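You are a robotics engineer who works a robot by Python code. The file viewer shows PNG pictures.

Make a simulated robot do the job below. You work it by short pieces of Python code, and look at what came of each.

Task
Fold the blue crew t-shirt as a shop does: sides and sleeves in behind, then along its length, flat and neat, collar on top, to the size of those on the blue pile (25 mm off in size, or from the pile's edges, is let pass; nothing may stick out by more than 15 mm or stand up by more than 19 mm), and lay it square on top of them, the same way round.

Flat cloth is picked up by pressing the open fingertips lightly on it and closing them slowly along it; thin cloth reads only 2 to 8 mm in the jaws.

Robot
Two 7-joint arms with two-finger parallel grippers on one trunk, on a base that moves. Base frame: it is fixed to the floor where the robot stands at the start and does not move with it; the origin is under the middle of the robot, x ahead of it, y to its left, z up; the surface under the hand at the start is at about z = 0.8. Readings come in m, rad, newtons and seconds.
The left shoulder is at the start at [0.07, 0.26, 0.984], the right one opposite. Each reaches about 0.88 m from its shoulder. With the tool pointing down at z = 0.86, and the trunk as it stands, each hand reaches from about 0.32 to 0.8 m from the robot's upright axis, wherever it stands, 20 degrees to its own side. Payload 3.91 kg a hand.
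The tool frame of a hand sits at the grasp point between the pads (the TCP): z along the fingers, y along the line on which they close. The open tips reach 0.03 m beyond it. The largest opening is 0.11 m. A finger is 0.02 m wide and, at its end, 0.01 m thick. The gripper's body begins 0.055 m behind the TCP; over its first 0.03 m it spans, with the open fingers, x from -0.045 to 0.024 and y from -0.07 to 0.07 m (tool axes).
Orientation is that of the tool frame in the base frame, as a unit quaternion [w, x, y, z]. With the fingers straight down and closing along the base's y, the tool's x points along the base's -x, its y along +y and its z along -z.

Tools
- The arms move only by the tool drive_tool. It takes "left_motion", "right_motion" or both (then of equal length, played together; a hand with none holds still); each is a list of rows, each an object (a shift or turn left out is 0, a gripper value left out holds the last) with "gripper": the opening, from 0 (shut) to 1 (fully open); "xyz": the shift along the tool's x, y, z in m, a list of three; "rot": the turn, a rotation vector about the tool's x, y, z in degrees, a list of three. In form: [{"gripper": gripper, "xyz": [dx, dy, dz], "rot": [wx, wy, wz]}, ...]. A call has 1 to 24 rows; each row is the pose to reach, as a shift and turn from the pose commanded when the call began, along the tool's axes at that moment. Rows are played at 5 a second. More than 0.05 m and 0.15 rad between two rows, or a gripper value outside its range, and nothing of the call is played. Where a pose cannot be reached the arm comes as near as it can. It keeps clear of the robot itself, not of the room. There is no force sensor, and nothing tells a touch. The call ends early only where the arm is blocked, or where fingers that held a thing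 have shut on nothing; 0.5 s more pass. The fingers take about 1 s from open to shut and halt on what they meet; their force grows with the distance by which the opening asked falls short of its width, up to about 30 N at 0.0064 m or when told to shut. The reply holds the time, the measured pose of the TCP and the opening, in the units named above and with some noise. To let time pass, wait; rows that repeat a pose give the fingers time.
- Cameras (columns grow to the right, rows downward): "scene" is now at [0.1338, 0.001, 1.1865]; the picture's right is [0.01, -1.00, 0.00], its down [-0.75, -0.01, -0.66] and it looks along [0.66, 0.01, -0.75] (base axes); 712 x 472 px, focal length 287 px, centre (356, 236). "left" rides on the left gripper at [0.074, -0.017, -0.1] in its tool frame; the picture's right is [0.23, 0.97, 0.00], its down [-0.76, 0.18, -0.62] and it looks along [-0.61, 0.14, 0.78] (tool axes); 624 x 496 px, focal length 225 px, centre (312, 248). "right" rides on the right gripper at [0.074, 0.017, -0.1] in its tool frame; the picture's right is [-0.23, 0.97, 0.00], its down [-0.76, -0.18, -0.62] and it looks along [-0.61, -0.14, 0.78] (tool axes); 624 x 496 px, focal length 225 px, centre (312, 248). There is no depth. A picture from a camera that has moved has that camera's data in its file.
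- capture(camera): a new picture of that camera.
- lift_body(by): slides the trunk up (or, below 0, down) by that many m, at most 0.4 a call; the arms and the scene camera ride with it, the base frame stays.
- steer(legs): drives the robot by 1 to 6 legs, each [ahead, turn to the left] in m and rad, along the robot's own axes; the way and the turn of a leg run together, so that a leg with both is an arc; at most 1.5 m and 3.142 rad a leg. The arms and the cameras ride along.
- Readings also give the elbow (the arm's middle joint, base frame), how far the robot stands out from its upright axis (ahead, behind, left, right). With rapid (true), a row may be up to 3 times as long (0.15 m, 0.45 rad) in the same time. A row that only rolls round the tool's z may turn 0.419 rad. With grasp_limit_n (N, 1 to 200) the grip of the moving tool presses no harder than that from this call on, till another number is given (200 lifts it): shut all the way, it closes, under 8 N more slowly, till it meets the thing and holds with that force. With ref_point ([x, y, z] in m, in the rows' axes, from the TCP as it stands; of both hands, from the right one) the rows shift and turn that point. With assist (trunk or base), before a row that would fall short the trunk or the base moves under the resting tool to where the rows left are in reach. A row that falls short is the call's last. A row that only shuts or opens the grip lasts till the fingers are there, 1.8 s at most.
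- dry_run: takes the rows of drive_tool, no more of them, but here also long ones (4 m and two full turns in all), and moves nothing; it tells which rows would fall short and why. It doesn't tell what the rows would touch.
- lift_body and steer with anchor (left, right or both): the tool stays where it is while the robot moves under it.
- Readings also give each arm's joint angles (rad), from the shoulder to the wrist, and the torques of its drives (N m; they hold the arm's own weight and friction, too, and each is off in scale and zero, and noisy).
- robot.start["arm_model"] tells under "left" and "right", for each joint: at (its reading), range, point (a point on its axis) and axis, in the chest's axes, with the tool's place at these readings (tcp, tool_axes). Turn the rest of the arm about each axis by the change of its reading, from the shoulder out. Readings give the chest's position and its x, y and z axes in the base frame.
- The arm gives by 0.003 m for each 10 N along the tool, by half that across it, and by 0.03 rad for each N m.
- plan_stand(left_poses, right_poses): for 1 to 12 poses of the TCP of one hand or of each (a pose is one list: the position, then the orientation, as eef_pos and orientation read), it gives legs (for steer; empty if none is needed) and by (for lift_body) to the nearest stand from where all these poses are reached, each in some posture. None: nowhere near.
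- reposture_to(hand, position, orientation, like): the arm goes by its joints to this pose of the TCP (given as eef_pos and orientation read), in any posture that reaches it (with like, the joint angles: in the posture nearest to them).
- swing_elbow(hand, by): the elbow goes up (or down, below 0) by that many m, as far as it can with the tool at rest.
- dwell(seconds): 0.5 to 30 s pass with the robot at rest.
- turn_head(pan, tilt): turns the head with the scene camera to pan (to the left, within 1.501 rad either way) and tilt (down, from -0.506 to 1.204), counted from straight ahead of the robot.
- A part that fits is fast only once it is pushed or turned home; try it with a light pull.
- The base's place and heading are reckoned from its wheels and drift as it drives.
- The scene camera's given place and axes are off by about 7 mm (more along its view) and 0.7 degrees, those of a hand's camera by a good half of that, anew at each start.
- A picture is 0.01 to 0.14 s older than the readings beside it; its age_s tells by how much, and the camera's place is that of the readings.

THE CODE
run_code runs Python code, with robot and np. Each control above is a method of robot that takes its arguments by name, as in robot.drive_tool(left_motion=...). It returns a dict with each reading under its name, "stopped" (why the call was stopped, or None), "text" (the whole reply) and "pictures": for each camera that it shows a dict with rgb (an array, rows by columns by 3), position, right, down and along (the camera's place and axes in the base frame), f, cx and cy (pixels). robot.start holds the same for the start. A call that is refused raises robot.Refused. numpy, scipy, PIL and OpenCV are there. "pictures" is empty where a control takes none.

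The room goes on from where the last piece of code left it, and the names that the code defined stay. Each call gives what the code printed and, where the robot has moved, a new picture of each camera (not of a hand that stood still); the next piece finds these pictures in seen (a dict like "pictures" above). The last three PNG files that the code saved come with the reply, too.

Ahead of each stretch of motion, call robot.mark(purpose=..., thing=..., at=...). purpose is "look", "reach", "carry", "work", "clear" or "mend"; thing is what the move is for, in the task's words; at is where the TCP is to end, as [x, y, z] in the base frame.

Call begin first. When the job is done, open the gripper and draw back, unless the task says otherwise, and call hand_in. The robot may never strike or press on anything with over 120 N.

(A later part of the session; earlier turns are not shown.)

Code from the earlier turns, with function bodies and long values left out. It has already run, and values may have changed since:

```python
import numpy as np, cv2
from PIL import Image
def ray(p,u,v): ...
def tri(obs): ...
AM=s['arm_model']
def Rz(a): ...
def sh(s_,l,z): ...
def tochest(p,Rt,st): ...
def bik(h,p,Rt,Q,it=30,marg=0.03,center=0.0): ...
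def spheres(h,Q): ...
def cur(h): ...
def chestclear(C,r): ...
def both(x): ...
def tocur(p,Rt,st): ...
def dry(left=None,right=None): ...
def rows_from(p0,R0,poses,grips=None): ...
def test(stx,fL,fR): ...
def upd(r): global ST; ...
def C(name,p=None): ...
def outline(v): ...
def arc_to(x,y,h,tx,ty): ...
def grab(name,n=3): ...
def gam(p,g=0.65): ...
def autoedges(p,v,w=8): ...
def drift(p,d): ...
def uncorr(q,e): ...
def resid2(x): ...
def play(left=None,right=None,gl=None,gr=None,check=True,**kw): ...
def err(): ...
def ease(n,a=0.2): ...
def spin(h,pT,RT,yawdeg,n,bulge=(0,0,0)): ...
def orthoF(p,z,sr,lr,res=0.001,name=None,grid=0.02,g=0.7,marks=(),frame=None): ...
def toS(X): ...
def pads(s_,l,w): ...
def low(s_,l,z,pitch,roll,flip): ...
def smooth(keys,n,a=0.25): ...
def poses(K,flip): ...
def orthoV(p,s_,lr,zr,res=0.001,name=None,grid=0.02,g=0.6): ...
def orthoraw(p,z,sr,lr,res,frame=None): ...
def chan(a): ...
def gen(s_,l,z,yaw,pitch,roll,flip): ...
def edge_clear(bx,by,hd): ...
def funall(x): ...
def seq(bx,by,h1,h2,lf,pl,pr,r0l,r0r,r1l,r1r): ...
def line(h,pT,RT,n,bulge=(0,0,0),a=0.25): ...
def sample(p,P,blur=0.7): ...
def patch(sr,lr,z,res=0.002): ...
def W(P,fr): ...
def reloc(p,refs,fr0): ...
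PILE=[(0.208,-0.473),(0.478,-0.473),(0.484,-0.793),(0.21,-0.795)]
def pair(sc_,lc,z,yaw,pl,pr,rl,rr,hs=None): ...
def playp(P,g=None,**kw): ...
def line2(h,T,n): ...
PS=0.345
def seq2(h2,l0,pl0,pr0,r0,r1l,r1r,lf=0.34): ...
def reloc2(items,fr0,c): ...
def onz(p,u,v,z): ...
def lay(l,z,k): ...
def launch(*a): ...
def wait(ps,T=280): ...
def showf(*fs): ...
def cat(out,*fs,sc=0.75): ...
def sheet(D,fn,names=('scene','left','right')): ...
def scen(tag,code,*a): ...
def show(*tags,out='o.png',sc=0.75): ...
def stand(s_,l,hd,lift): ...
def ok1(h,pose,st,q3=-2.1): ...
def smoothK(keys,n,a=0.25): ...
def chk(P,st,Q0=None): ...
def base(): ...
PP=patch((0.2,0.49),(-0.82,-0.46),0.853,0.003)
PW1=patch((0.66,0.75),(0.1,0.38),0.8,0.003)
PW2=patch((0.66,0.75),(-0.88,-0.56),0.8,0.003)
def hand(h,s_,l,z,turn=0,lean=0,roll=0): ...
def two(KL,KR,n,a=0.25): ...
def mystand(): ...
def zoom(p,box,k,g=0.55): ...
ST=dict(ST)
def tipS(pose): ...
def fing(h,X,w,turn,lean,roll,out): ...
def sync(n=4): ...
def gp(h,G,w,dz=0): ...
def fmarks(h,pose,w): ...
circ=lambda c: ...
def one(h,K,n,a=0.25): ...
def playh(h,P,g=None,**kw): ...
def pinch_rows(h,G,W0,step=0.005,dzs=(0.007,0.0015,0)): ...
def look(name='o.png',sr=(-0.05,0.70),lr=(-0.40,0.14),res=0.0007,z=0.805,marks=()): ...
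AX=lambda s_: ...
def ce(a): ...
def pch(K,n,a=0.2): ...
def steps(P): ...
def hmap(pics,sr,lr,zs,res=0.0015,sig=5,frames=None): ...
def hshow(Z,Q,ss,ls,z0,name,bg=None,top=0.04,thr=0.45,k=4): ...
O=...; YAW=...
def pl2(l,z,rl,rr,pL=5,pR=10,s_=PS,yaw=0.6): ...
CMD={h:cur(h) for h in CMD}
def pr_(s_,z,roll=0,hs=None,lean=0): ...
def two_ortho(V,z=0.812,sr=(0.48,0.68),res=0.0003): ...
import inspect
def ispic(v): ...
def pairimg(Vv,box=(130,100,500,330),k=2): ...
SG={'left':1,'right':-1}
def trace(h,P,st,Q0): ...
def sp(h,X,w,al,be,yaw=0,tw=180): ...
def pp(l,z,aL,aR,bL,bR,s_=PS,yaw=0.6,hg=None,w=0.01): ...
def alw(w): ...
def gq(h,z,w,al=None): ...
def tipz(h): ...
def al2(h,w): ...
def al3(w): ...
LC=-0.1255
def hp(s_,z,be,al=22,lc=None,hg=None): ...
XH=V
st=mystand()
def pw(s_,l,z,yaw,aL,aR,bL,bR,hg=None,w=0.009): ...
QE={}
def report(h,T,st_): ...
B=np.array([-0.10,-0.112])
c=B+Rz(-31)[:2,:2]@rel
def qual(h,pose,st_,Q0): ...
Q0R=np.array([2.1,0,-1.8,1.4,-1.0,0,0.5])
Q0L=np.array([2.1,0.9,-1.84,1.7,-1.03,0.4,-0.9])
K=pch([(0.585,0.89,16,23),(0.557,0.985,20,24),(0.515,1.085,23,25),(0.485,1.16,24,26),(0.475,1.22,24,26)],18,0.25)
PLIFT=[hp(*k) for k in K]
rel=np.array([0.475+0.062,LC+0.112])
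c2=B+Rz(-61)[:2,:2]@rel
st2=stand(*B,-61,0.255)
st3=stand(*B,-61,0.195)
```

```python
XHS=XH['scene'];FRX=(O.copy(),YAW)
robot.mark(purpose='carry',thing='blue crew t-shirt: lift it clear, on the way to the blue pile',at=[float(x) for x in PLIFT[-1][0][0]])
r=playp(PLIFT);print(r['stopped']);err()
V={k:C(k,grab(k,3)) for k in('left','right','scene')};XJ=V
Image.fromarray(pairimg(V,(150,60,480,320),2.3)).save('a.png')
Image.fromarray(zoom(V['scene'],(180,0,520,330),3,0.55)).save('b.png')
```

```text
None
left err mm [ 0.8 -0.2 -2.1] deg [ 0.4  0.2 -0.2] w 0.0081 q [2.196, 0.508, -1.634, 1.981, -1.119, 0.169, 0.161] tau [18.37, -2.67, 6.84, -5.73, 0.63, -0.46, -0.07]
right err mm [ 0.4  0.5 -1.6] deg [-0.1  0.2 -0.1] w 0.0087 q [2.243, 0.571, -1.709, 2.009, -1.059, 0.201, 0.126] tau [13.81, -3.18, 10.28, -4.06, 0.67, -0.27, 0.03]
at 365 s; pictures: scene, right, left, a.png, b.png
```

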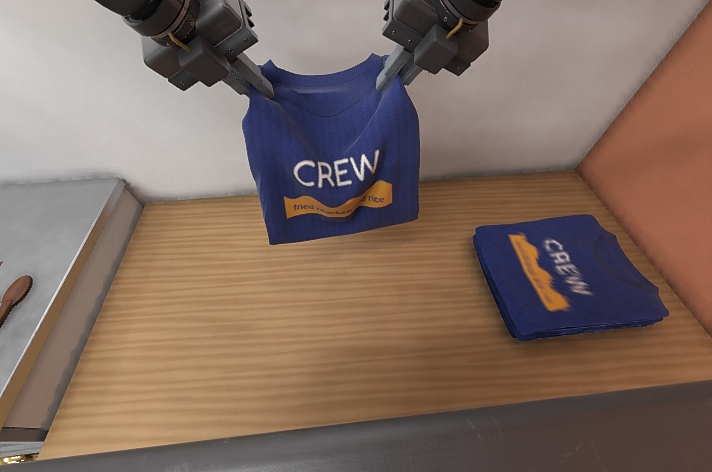

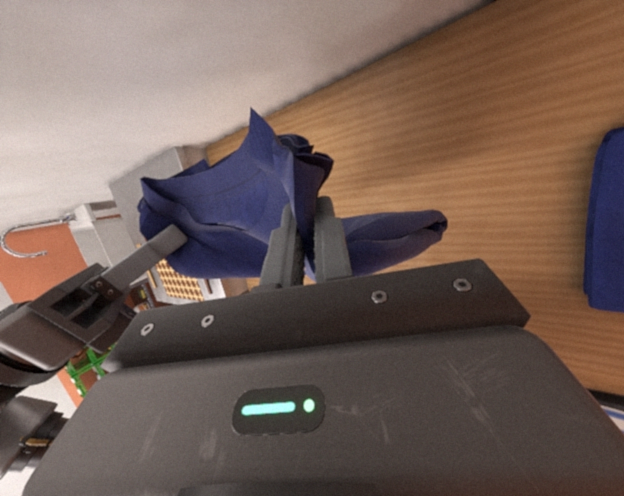

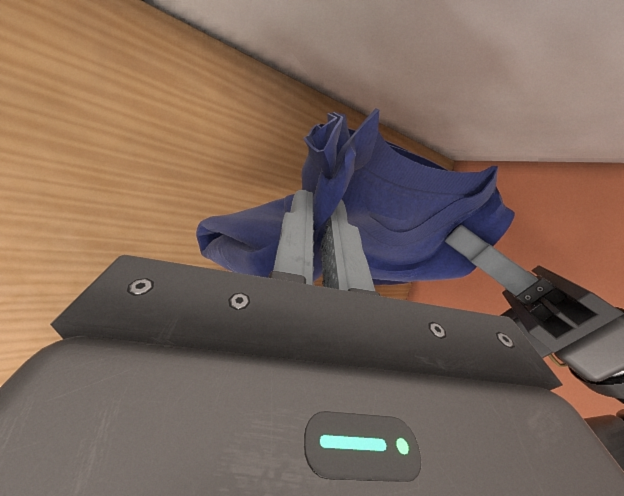

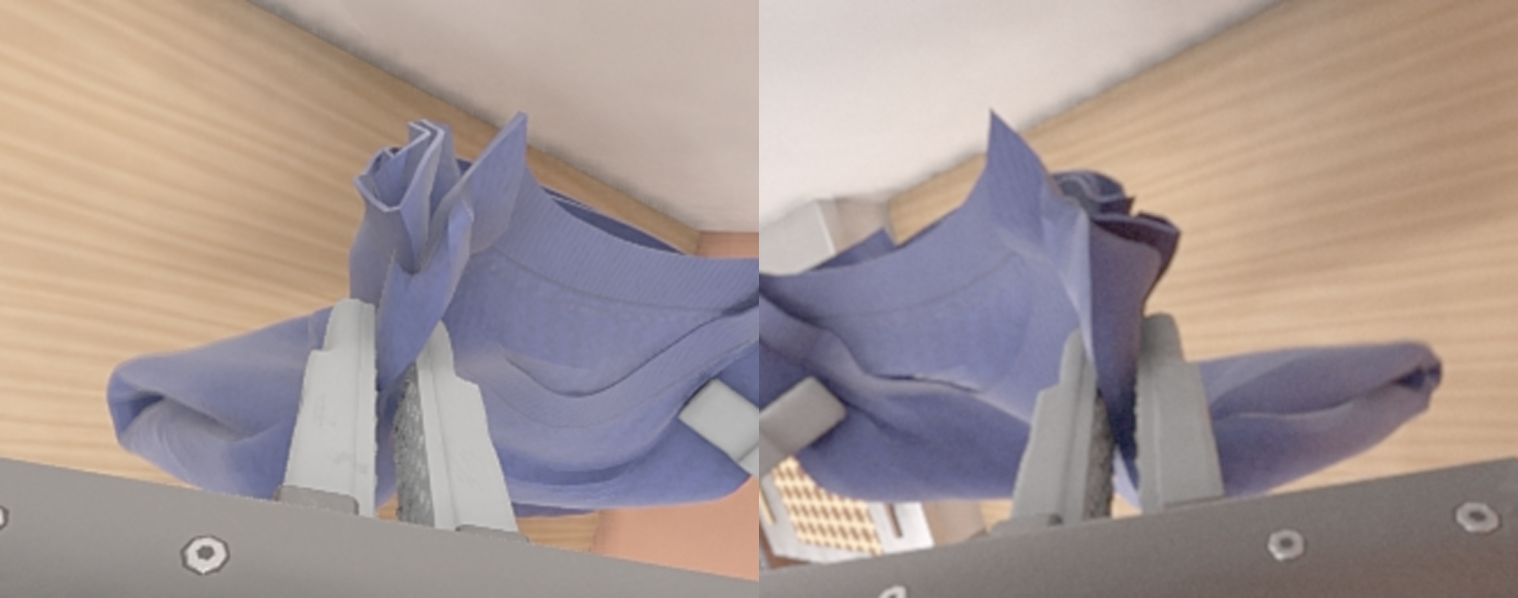

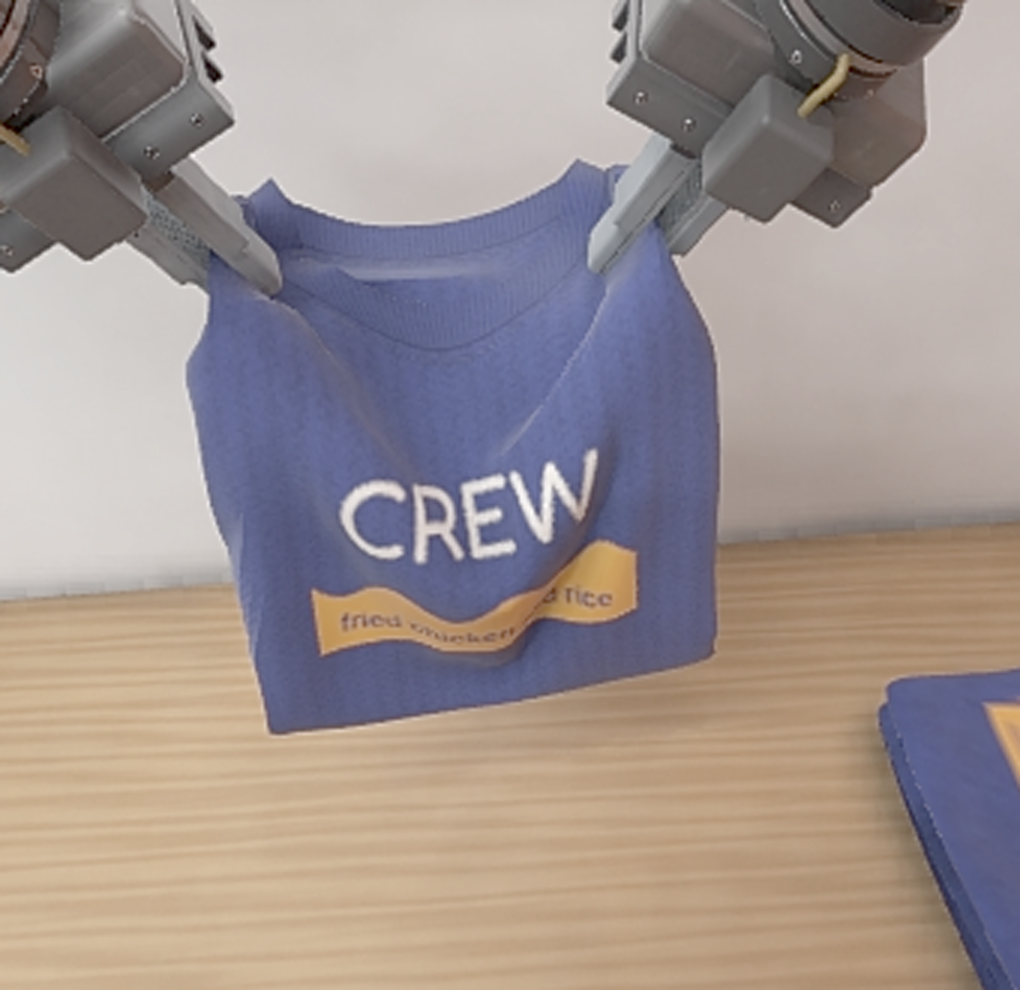

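```python
for a,b,c_,d in((('scene',270,244),('left',199,232),0,0),(('scene',418,218),('right',446,219),0,0)):
    X,e=tri([(V[a[0]],*a[1:]),(V[b[0]],*b[1:])]);print(np.round(toS(X),3),e)
XJS=V['scene']
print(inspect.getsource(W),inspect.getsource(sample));print(PP.shape,PP.min(0),PP.max(0),PW1.min(0),PW1.max(0),PW2.min(0),PW2.max(0))
cc=sh(c2[0],c2[1],1.22)
robot.mark(purpose='carry',thing='blue crew t-shirt: turn with it toward the blue pile',at=[float(x) for x in cc])
r=upd(robot.steer(legs=[[-0.038,0],[0,float(np.radians(-60.8))]]));print(r['stopped'],r['text'][:300])
CMD={h:cur(h) for h in CMD};print(toS(base()),mystand()[2]-YAW,[np.round(tipS(CMD[h]),3) for h in CMD],ST['left_grip_width'],ST['right_grip_width'])
```

```text
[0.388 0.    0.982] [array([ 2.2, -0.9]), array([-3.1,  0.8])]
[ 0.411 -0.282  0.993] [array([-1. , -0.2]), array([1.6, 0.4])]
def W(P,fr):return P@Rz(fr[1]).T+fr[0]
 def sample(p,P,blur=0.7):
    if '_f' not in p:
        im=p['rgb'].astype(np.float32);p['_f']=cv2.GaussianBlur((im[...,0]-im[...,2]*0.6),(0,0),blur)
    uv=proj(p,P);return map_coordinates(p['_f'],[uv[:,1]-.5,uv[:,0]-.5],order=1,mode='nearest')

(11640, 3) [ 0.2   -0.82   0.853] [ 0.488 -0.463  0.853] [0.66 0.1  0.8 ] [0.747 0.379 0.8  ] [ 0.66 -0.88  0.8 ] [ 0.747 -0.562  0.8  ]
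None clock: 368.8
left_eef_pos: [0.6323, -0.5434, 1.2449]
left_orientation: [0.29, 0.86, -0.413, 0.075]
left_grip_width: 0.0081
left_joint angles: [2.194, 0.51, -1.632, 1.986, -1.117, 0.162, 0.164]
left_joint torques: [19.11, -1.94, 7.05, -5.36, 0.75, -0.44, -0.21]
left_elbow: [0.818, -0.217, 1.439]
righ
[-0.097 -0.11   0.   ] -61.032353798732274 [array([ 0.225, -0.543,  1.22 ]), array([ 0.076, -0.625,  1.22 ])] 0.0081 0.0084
at 369 s; pictures: scene, right, left
```

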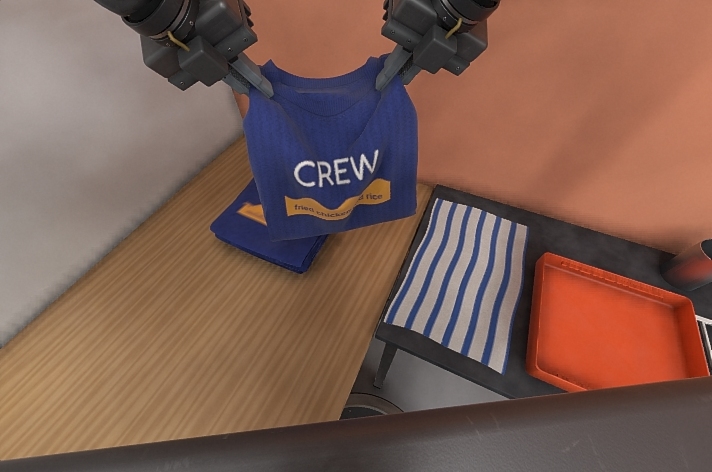

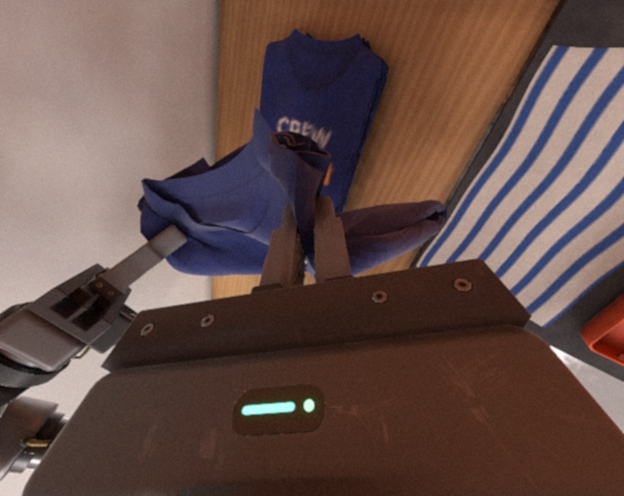

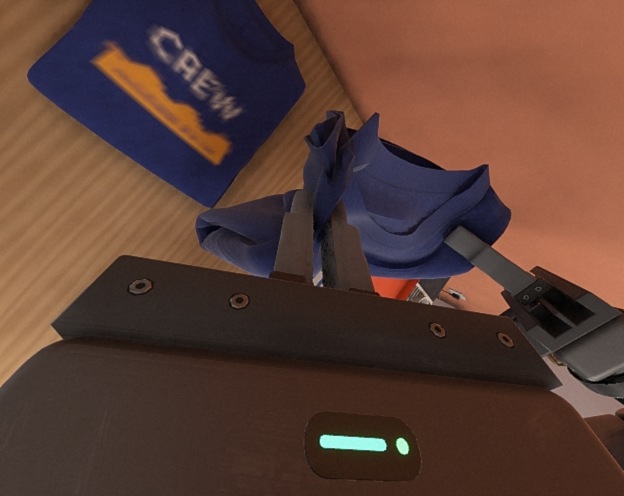

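```python
V={k:C(k,grab(k,4)) for k in('left','right','scene')};XK=V
ims=[orthoF(V[k],0.853,(0.16,0.53),(-0.86,-0.42),0.0008,None,grid=0.02,g=0.5,marks=[PILE]) for k in('left','right','scene')]
ims.append(orthoF(XJS,0.853,(0.16,0.53),(-0.86,-0.42),0.0008,None,grid=0.02,g=0.5,marks=[PILE],frame=FRX))
Image.fromarray(np.vstack([np.hstack(ims[:2]),np.hstack(ims[2:])])).save('a.png')
```

```text
at 370 s; pictures: a.png
```

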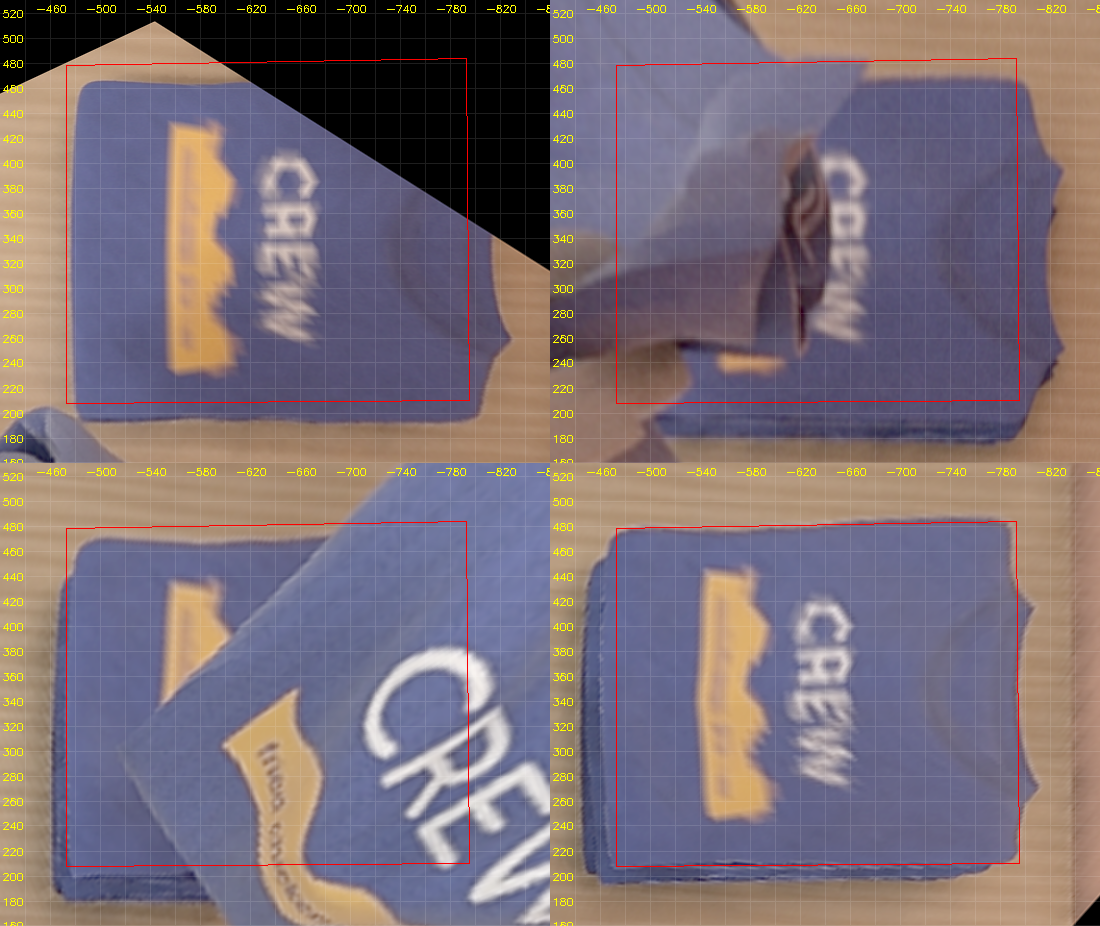

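```python
PS=0.331;PYAW=-89.8
PILE2=[(0.195,-0.478),(0.467,-0.478),(0.469,-0.802),(0.195,-0.802)]
def params():
    pl,Rl=CMD['left'];pr,Rr=CMD['right']
    Xl=toS(pl+0.03*Rl[:,2]+0.0045*Rl[:,1]);Xr=toS(pr+0.03*Rr[:,2]-0.0045*Rr[:,1]);d=Xl-Xr
    return (Xl+Xr)/2,np.degrees(np.arctan2(d[1],d[0]))-90,np.linalg.norm(d)/2,d[2]
c0,y0,h0,dz=params();print(c0,y0,h0,dz)
z0=1.22
P=[pw(c0[0]+(0.338-c0[0])*k,c0[1]+(-0.545-c0[1])*k,z0+(1.18-z0)*k,y0+(PYAW-y0)*k,26-4*k,26+2*k,24-2*k,24-2*k) for k in ease(17,0.35)]
print(steps([CMD['left']]+[p[0] for p in P])[:3],max(steps([p[0] for p in P])),steps([CMD['right']]+[p[1] for p in P])[:3],max(steps([p[1] for p in P])))
robot.mark(purpose='carry',thing='blue crew t-shirt: over the fold edge of the blue pile',at=[float(x) for x in P[-1][0][0]-[0,0,0.06]])
r=playp(P)
if r is not None and not r['stopped']:
    zc=ST['chest position'][2];old=dict(CMD)
    r=upd(robot.lift_body(by=-0.06));print(r['stopped'],ST['chest position'][2]-zc)
    CMD={h:(old[h][0]+[0,0,ST['chest position'][2]-zc],old[h][1]) for h in old};err();print(params(),mystand())
    V={k:C(k,grab(k,4)) for k in('left','right','scene')};XL=V
    Image.fromarray(zoom(V['scene'],(120,30,420,330),3.4,0.55)).save('b.png')
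```

```text
[ 0.151 -0.584  1.222] -61.24548557856197 0.08074488035654083 4.3134500105068696e-07
[(np.float64(0.005), 0.016), (np.float64(0.007), 0.016), (np.float64(0.01), 0.023)] (np.float64(0.017), 0.041) [(np.float64(0.003), 0.014), (np.float64(0.006), 0.015), (np.float64(0.009), 0.022)] (np.float64(0.016), 0.038)
None -0.06010000000000004
left err mm [-0.2  1.6  0.4] deg [ 0.1 -0.   0.3] w 0.0078 q [2.128, 0.653, -1.936, 1.356, -1.114, 0.686, -1.093] tau [20.88, -4.13, 7.53, -4.3, 1.03, 0.06, -0.16]
right err mm [-0.1  0.9  1.1] deg [-0.2 -0.3  0.2] w 0.0084 q [2.217, -0.089, -1.737, 1.653, -1.194, 0.009, 0.834] tau [14.27, 7.65, 8.29, -3.85, 0.12, -0.53, 0.12]
(array([ 0.338, -0.545,  1.124]), np.float64(-89.8), np.float64(0.08120000000000002), np.float64(0.0)) (0.2772, -0.1503, np.float64(-57.00930061551691), 0.1955)
at 376 s; pictures: scene, right, left, b.png
```

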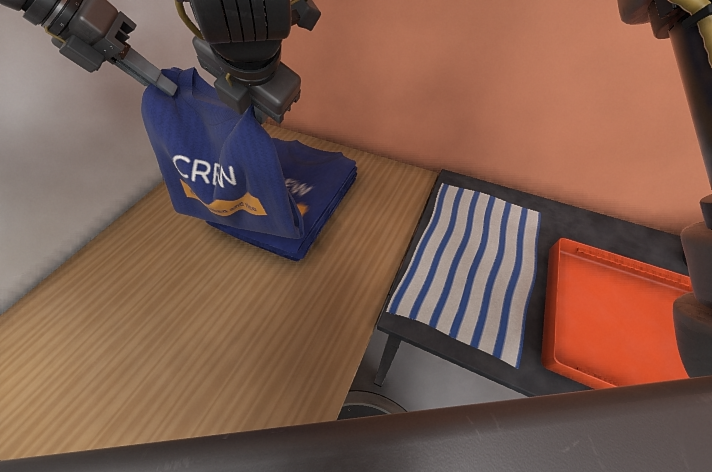

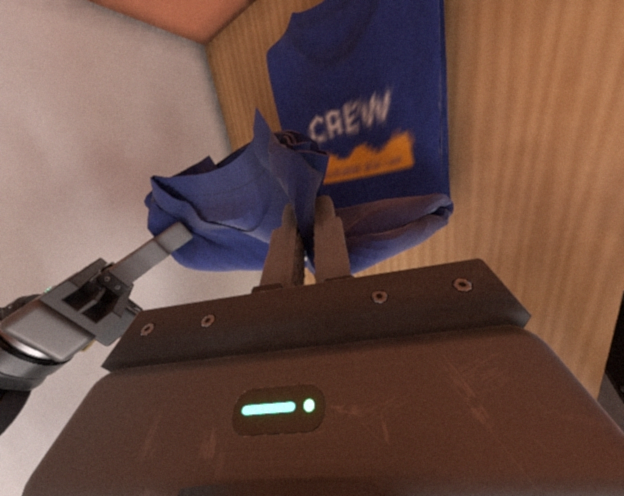

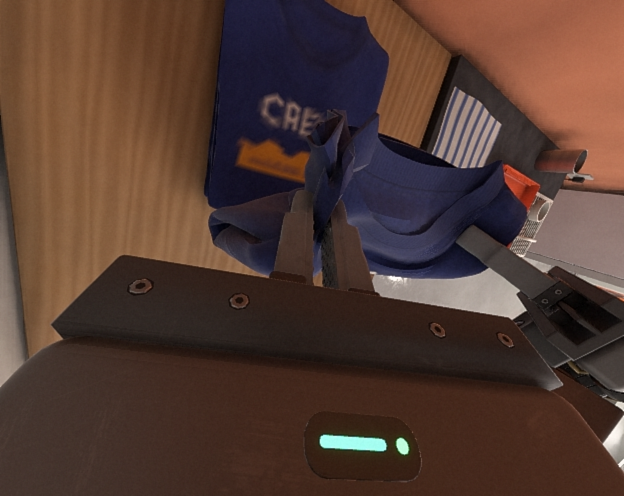

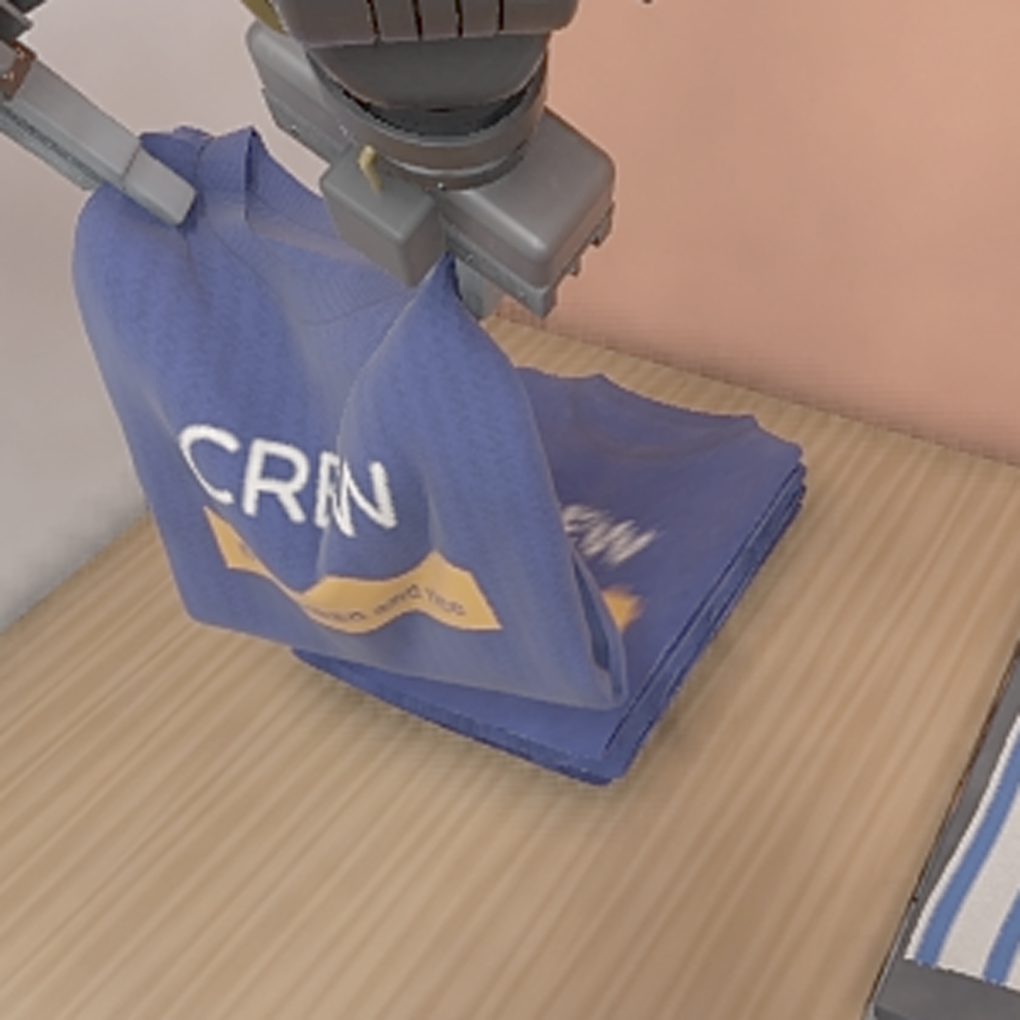

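```python
def zg(p,box,k,g=0.5):
    a=zoom(p,box,k,g).copy();x0,y0,x1,y1=box
    for x in range((x0//10+1)*10,x1,10):cv2.line(a,(int((x-x0)*k),0),(int((x-x0)*k),6),(255,255,0),1);cv2.putText(a,str(x),(int((x-x0)*k)-12,18),0,0.38,(255,255,0),1)
    for y in range((y0//10+1)*10,y1,10):cv2.line(a,(0,int((y-y0)*k)),(6,int((y-y0)*k)),(255,255,0),1);cv2.putText(a,str(y),(8,int((y-y0)*k)+4),0,0.38,(255,255,0),1)
    return a
Image.fromarray(np.vstack([np.hstack([zg(V['left'],(185,175,285,275),6),zg(V['right'],(380,160,480,260),6)]),np.hstack([zg(V['scene'],(150,165,250,265),6),zg(V['scene'],(240,175,340,275),6)])])).save('a.png')
ims=[orthoF(V[k],0.853,(0.16,0.53),(-0.86,-0.42),0.0008,None,grid=0.02,g=0.5,marks=[PILE2]) for k in('left','right')]
Image.fromarray(np.hstack(ims)).save('b.png')
```

```text
at 376 s; pictures: a.png, b.png
```

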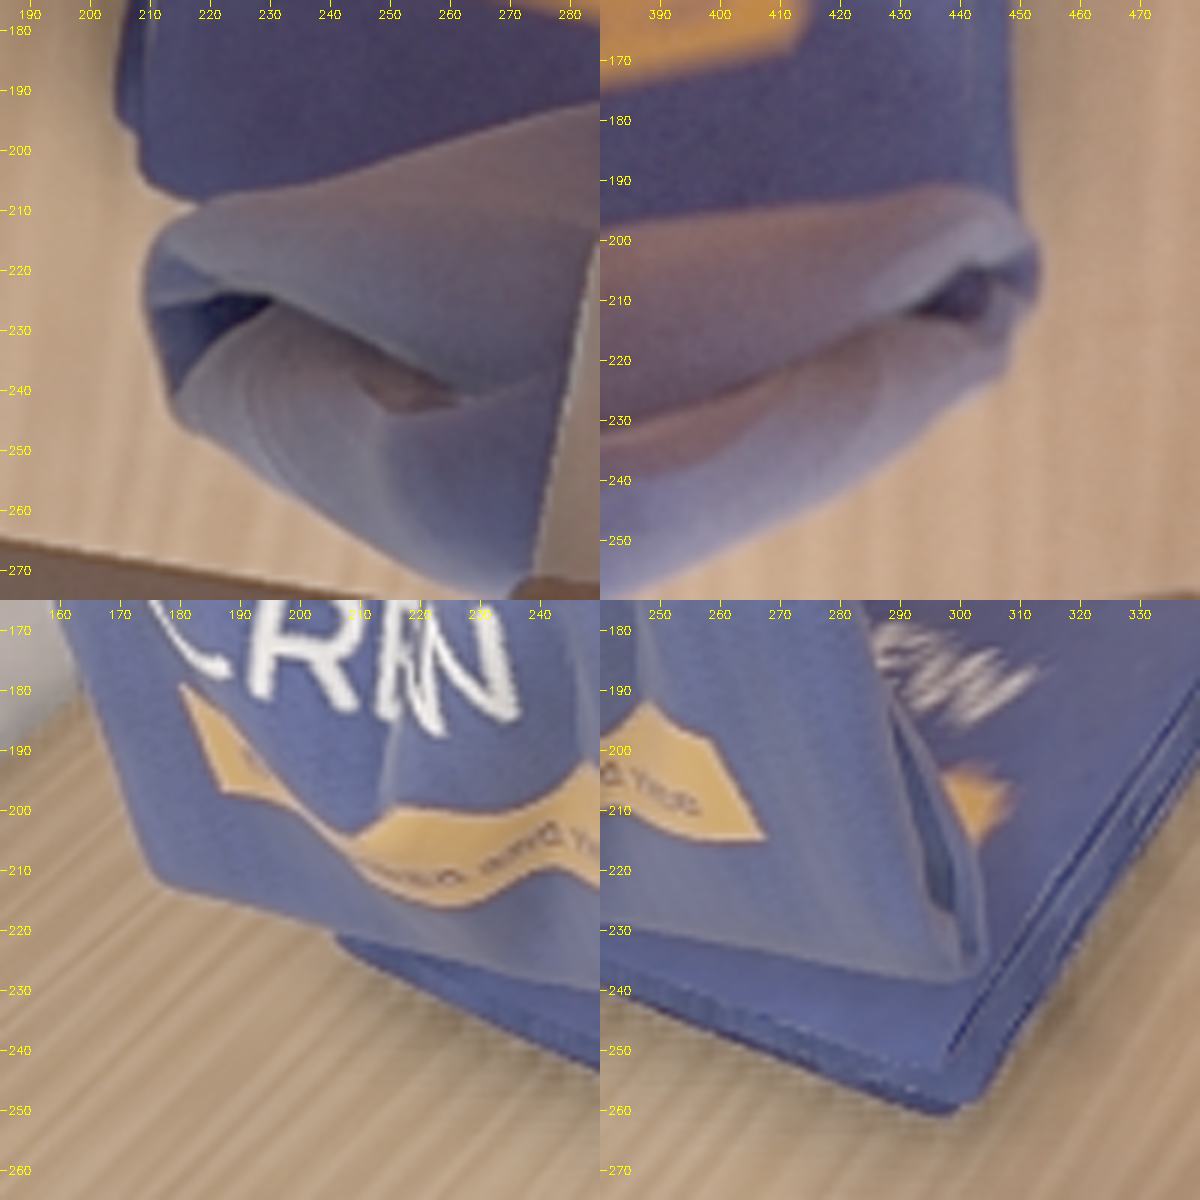

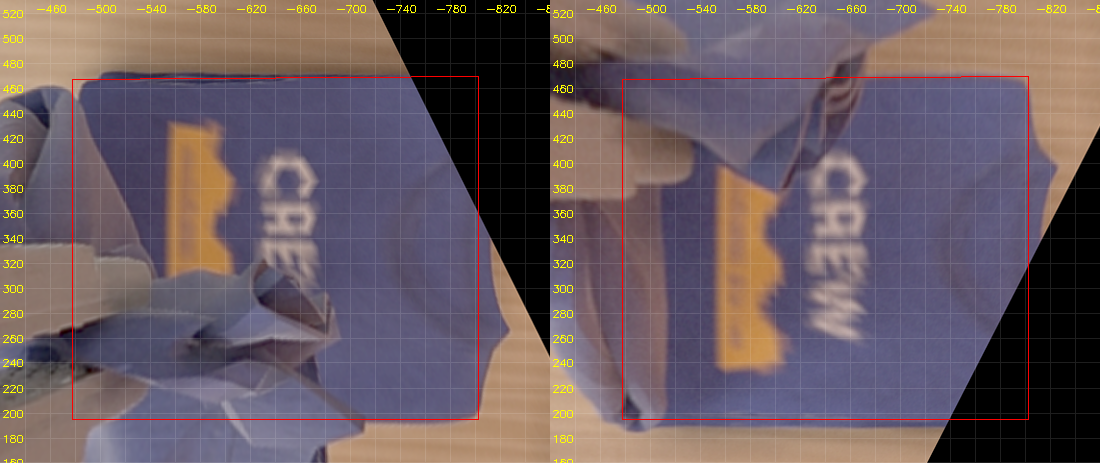

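```python
for nm,a,b in(('L front',('scene',176.5,212.5),('left',213.5,243)),('R mid',('scene',302,237),('right',452.5,208)),('R front',('scene',298.5,238),('right',447.5,222)),('pile near corner',('scene',298,253),('right',446,205))):
    X,e=tri([(V[a[0]],*a[1:]),(V[b[0]],*b[1:])]);print(nm,np.round(toS(X),3),e)
def onz(p,u,v,z):
    o,d=ray(p,u,v);return toS(o+d*(z-o[2])/d[2])
for z in(0.88,0.89,0.90):print(z,np.round(onz(V['left'],209,224,z),3),np.round(onz(V['left'],214,244,z),3),np.round(onz(V['right'],453,206,z),3),np.round(onz(V['right'],447.5,222,z),3))
print('pile near corner in scene',np.round(onz(V['scene'],298,253,0.848),3),'collar tips',np.round(onz(V['scene'],120+603/3.4,30+375/3.4,0.85),3),np.round(onz(V['scene'],120+752/3.4,30+416/3.4,0.85),3))
```

```text
L front [ 0.457 -0.442  0.906] [array([ 0.4, -0.1]), array([-0.3,  0.4])]
R mid [ 0.184 -0.494  0.9  ] [array([ 0.3, -0. ]), array([-0.5,  0.3])]
R front [ 0.186 -0.481  0.913] [array([-1.5, -0. ]), array([ 2.2, -1.3])]
pile near corner [ 0.197 -0.487  0.842] [array([ 1.4, -0. ]), array([-1.9,  1.2])]
0.88 [ 0.463 -0.463  0.88 ] [ 0.453 -0.432  0.88 ] [ 0.184 -0.493  0.88 ] [ 0.191 -0.471  0.88 ]
0.89 [ 0.464 -0.466  0.89 ] [ 0.454 -0.435  0.89 ] [ 0.183 -0.495  0.89 ] [ 0.19  -0.473  0.89 ]
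0.9 [ 0.465 -0.468  0.9  ] [ 0.455 -0.439  0.9  ] [ 0.183 -0.497  0.9  ] [ 0.19  -0.476  0.9  ]
pile near corner in scene [ 0.197 -0.483  0.848] collar tips [ 0.395 -0.821  0.85 ] [ 0.254 -0.822  0.85 ]
at 376 s; pictures: none, as the robot has not moved
```

```python
KK=[(0.338,-0.545,1.12,-89.8,22,28,22),(0.341,-0.538,1.088,-92.8,22,28,22),(0.340,-0.562,1.058,-92.6,20,27,24),(0.338,-0.607,1.026,-92,17,25,27),(0.336,-0.652,0.989,-91.3,14,23,29),(0.334,-0.692,0.95,-90.7,11,21,31),(0.333,-0.720,0.916,-90.3,9,20,33)]
K=smooth(KK,24,0.2)
P=[pw(*k[:6],k[6],k[6]) for k in K];print(max(steps([p[0] for p in P])))
st=mystand()
for i,h in enumerate(SG):report(h,trace(h,[p[i] for p in P],st,ST[h+'_joint angles']),st)
robot.mark(purpose='carry',thing='blue crew t-shirt: lay it on the blue pile, fold edge first',at=[float(x) for x in P[-1][0][0]])
r=playp(P);err()
V={k:C(k,grab(k,4)) for k in('left','right','scene')};XM=V
Image.fromarray(zg(V['scene'],(170,80,400,290),4.6,0.55)).save('b.png')
orthoF(V['scene'],0.865,(0.15,0.53),(-0.86,-0.42),0.0005,'a.png',grid=0.02,g=0.5,marks=[PILE2])
```

```text
(np.float64(0.015), 0.022)
left err 0.0 margin 0.45 chest 0.105 end [ 1.64  0.32 -1.86  0.91 -0.79  0.26 -1.29]
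right err 0.0 margin 0.23 chest 0.033 end [ 1.74 -0.09 -1.97  1.23 -1.1  -0.36  0.38]
left err mm [0.3 0.6 0.2] deg [ 0.2 -0.2  0.2] w 0.0078 q [1.682, 0.311, -1.979, 0.939, -0.707, 0.307, -1.199] tau [26.83, 0.53, 6.09, -3.5, 1.23, -0.23, -0.04]
right err mm [1.1 0.2 0.8] deg [ 0.1 -0.1 -0. ] w 0.0084 q [1.827, -0.141, -2.142, 1.264, -0.99, -0.243, 0.496] tau [19.0, 3.41, 7.41, -2.92, -0.05, -0.6, 0.06]
at 383 s; pictures: scene, right, left, b.png, a.png
```

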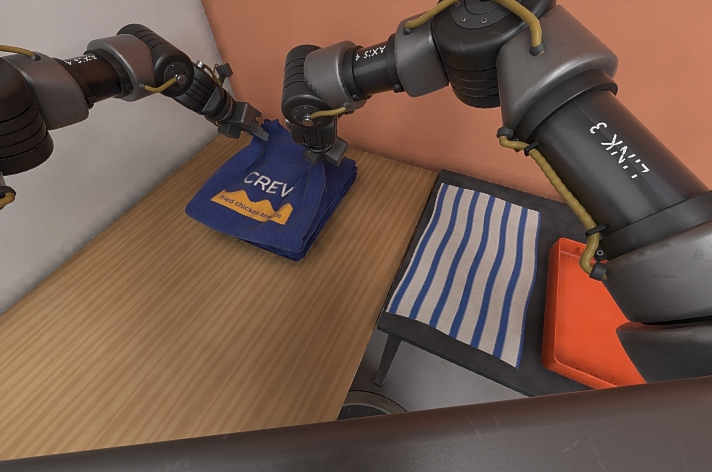

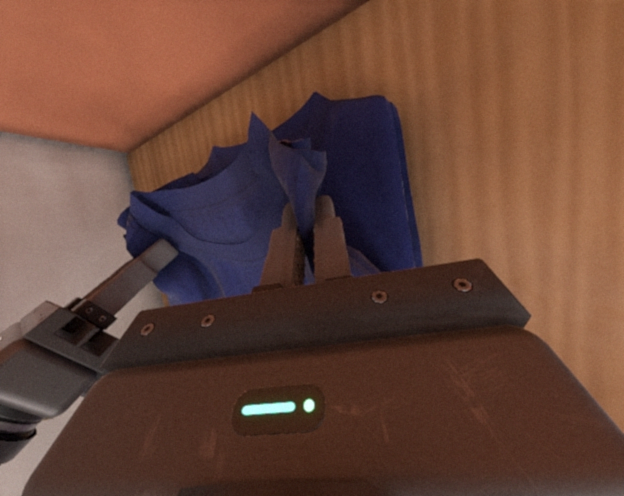

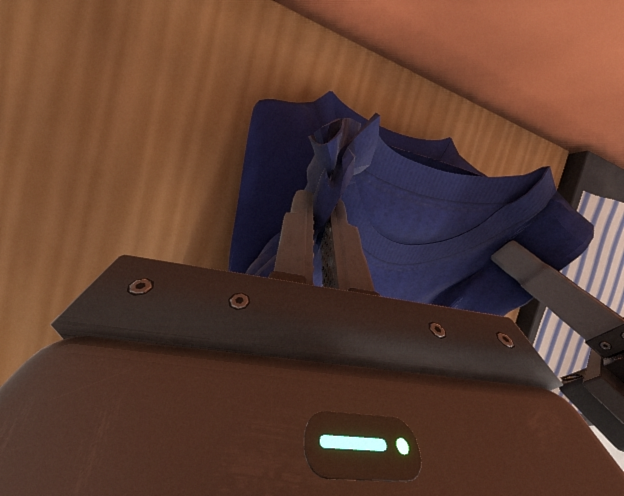

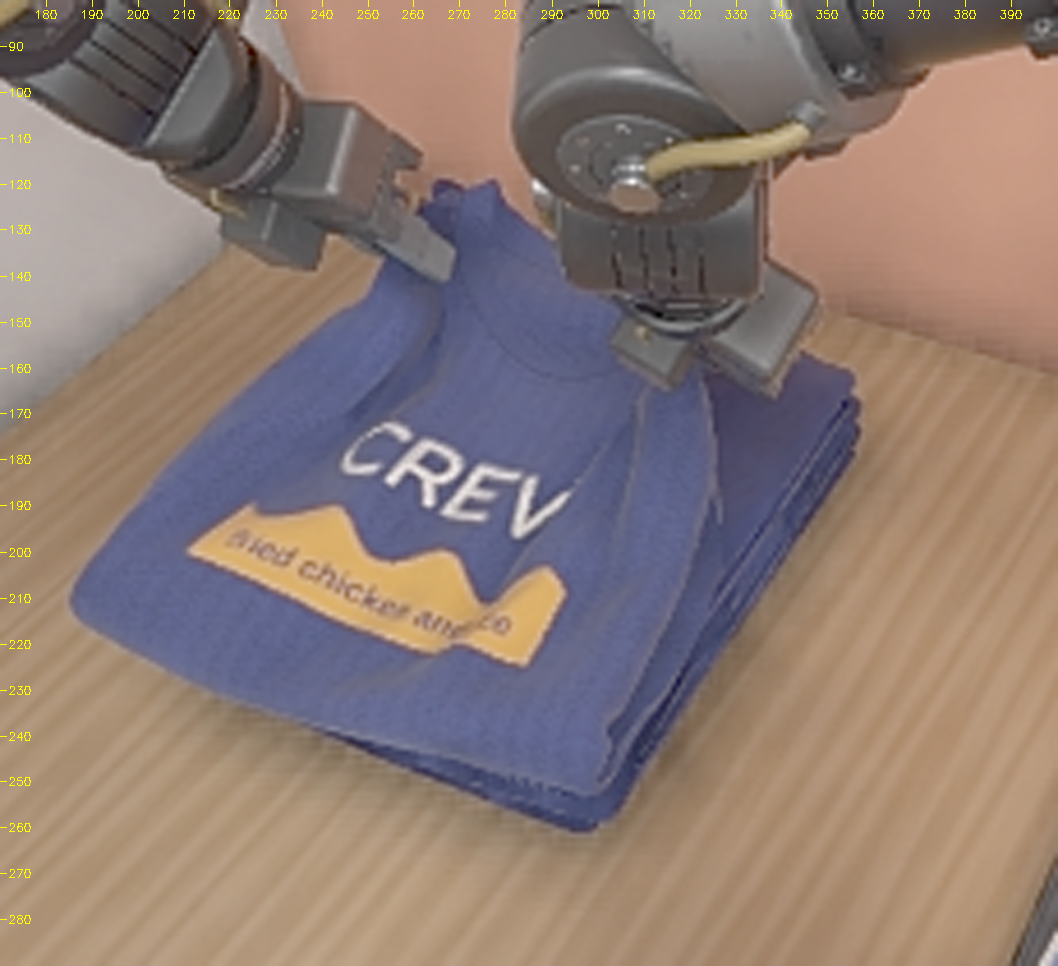

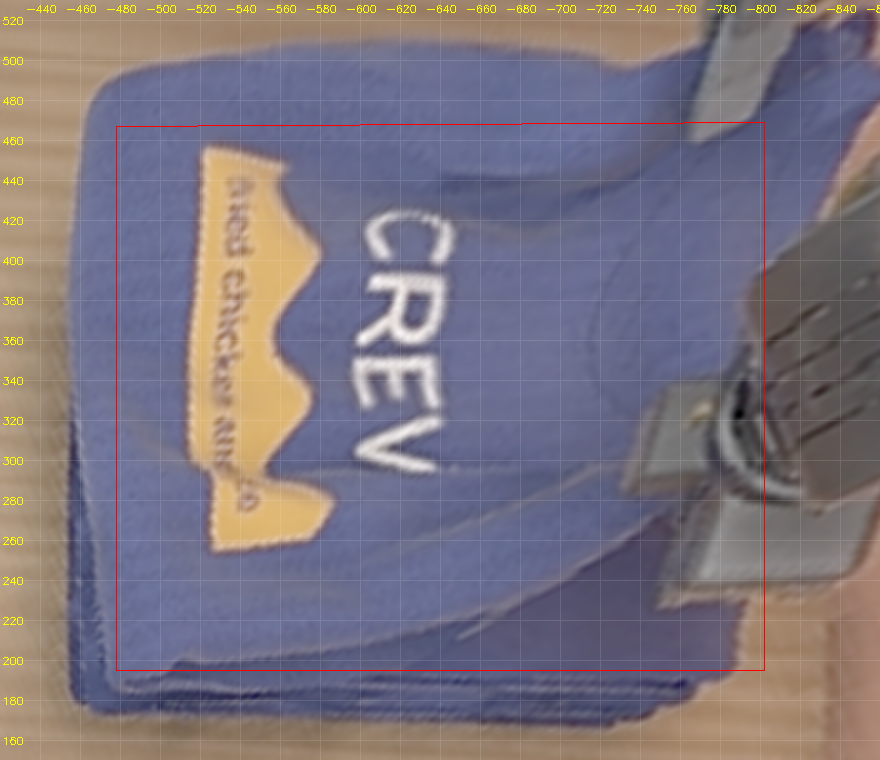

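```python
KK=[(0.333,-0.720,0.916,-90.3,9,20,33),(0.3325,-0.738,0.899,-91.2,8,20,33.5),(0.332,-0.757,0.886,-91.8,7,20,34)]
K=smooth(KK,9,0.3)
P=[pw(*k[:6],k[6],k[6]) for k in K]
robot.mark(purpose='carry',thing='blue crew t-shirt: draw it flush with the blue pile',at=[float(x) for x in P[-1][0][0]])
r=playp(P);err()
V={k:C(k,grab(k,4)) for k in('left','right','scene')};XN=V
Image.fromarray(zg(V['scene'],(170,80,400,290),4.6,0.55)).save('b.png')
orthoF(V['scene'],0.865,(0.15,0.53),(-0.86,-0.42),0.0005,'a.png',grid=0.02,g=0.5,marks=[PILE2])
ims=[orthoF(V[k],0.853,(0.16,0.53),(-0.86,-0.66),0.0005,None,grid=0.02,g=0.5,marks=[PILE2]) for k in('left','right')]
Image.fromarray(np.hstack(ims)).save('c.png')
```

```text
left err mm [ 0.5  1.4 -0.2] deg [-0.1 -0.1  0. ] w 0.0078 q [1.593, 0.14, -2.059, 0.607, -0.634, 0.44, -1.271] tau [28.57, -0.7, 5.11, -4.74, 1.31, -0.1, -0.2]
right err mm [0.7 0.9 0.9] deg [ 0.3 -0.1  0.2] w 0.0084 q [1.731, -0.134, -2.147, 1.119, -0.951, -0.265, 0.384] tau [19.53, 2.3, 7.0, -2.72, 0.08, -0.54, 0.01]
at 386 s; pictures: scene, right, left, b.png, a.png, c.png
```

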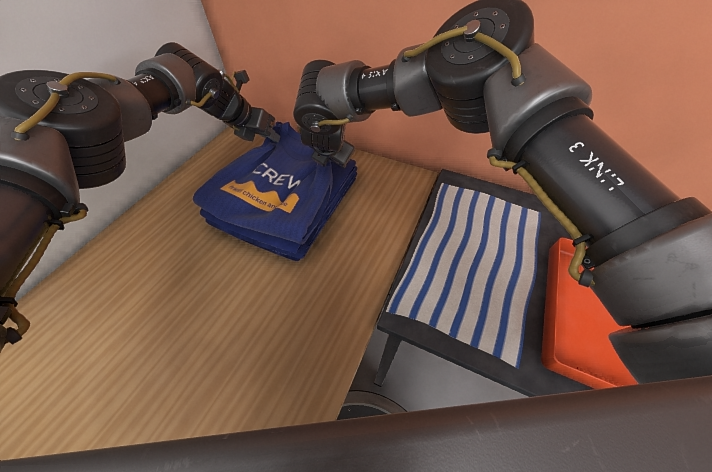

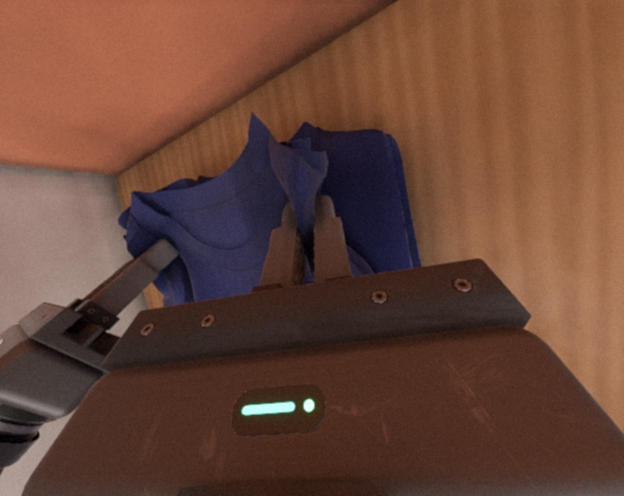

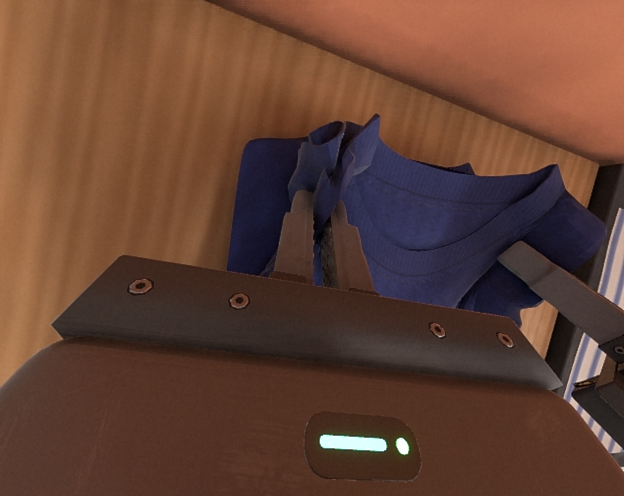

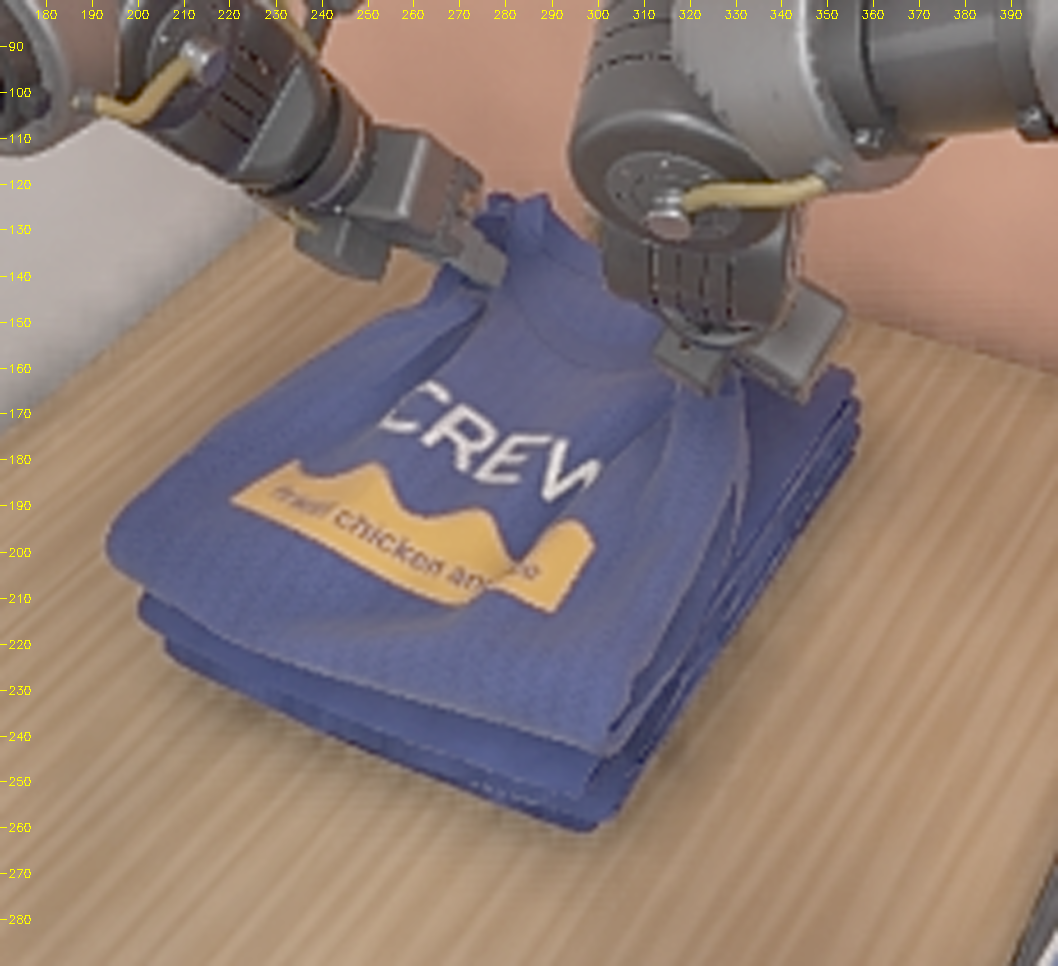

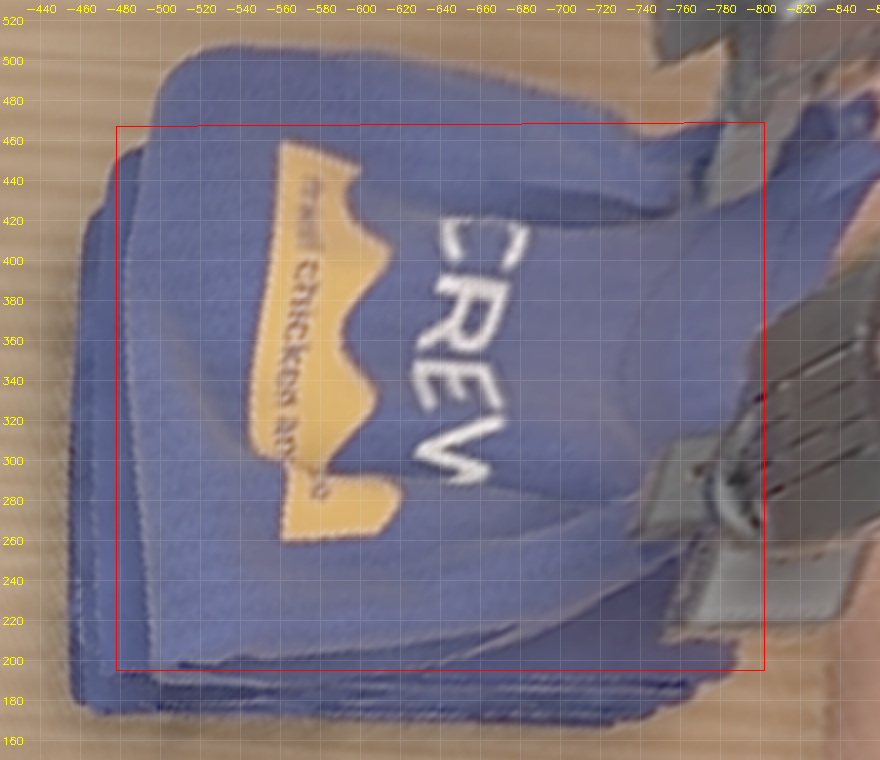

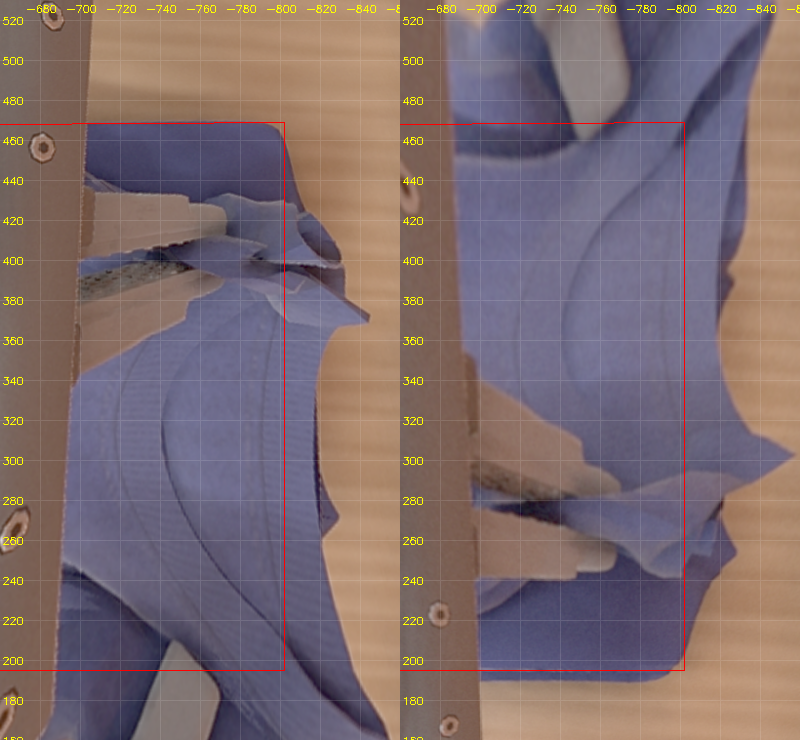

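```python
Image.fromarray(np.vstack([np.hstack([zg(XL['left'],(210,0,400,100),4),zg(XL['right'],(255,0,445,100),4)]),np.hstack([zg(XM['left'],(240,75,430,175),4),zg(XM['right'],(230,75,420,175),4)]),np.hstack([zg(XK['left'],(200,0,390,100),4),zg(XK['right'],(230,15,420,115),4)])])).save('a.png')
def one_(h,off,l,z,w,al,be,yaw=-90):
    return sp(h,(PS+SG[h]*off,l,z),w,al,be,yaw)
st=mystand()
for al,be in((7,34),(5,37),(3,37),(3,40)):
    P=[one_('left',o,l,z,w,al,be) for o,l,z,w in((0.082,-0.759,0.886,0.009),(0.09,-0.76,0.87,0.065),(0.11,-0.768,0.866,0.05),(0.135,-0.775,0.866,0.035))]
    T=trace('left',P,st,ST['left_joint angles']);print(al,be,np.round(T[:,3],2),np.round(T[:,7],1))
print(st)
```

```text
7 34 [0.61 0.36 0.23 0.46] [ 0.   0.   4.4 24.9]
5 37 [0.75 0.5  0.33 0.31] [0.  0.  0.  8.7]
3 37 [0.77 0.54 0.37 0.25] [0.  0.  0.  5.1]
3 40 [0.86 0.65 0.46 0.25] [0.  0.  0.  0.1]
(0.2772, -0.1503, np.float64(-57.00930061551691), 0.1947000000000001)
at 386 s; pictures: a.png
```

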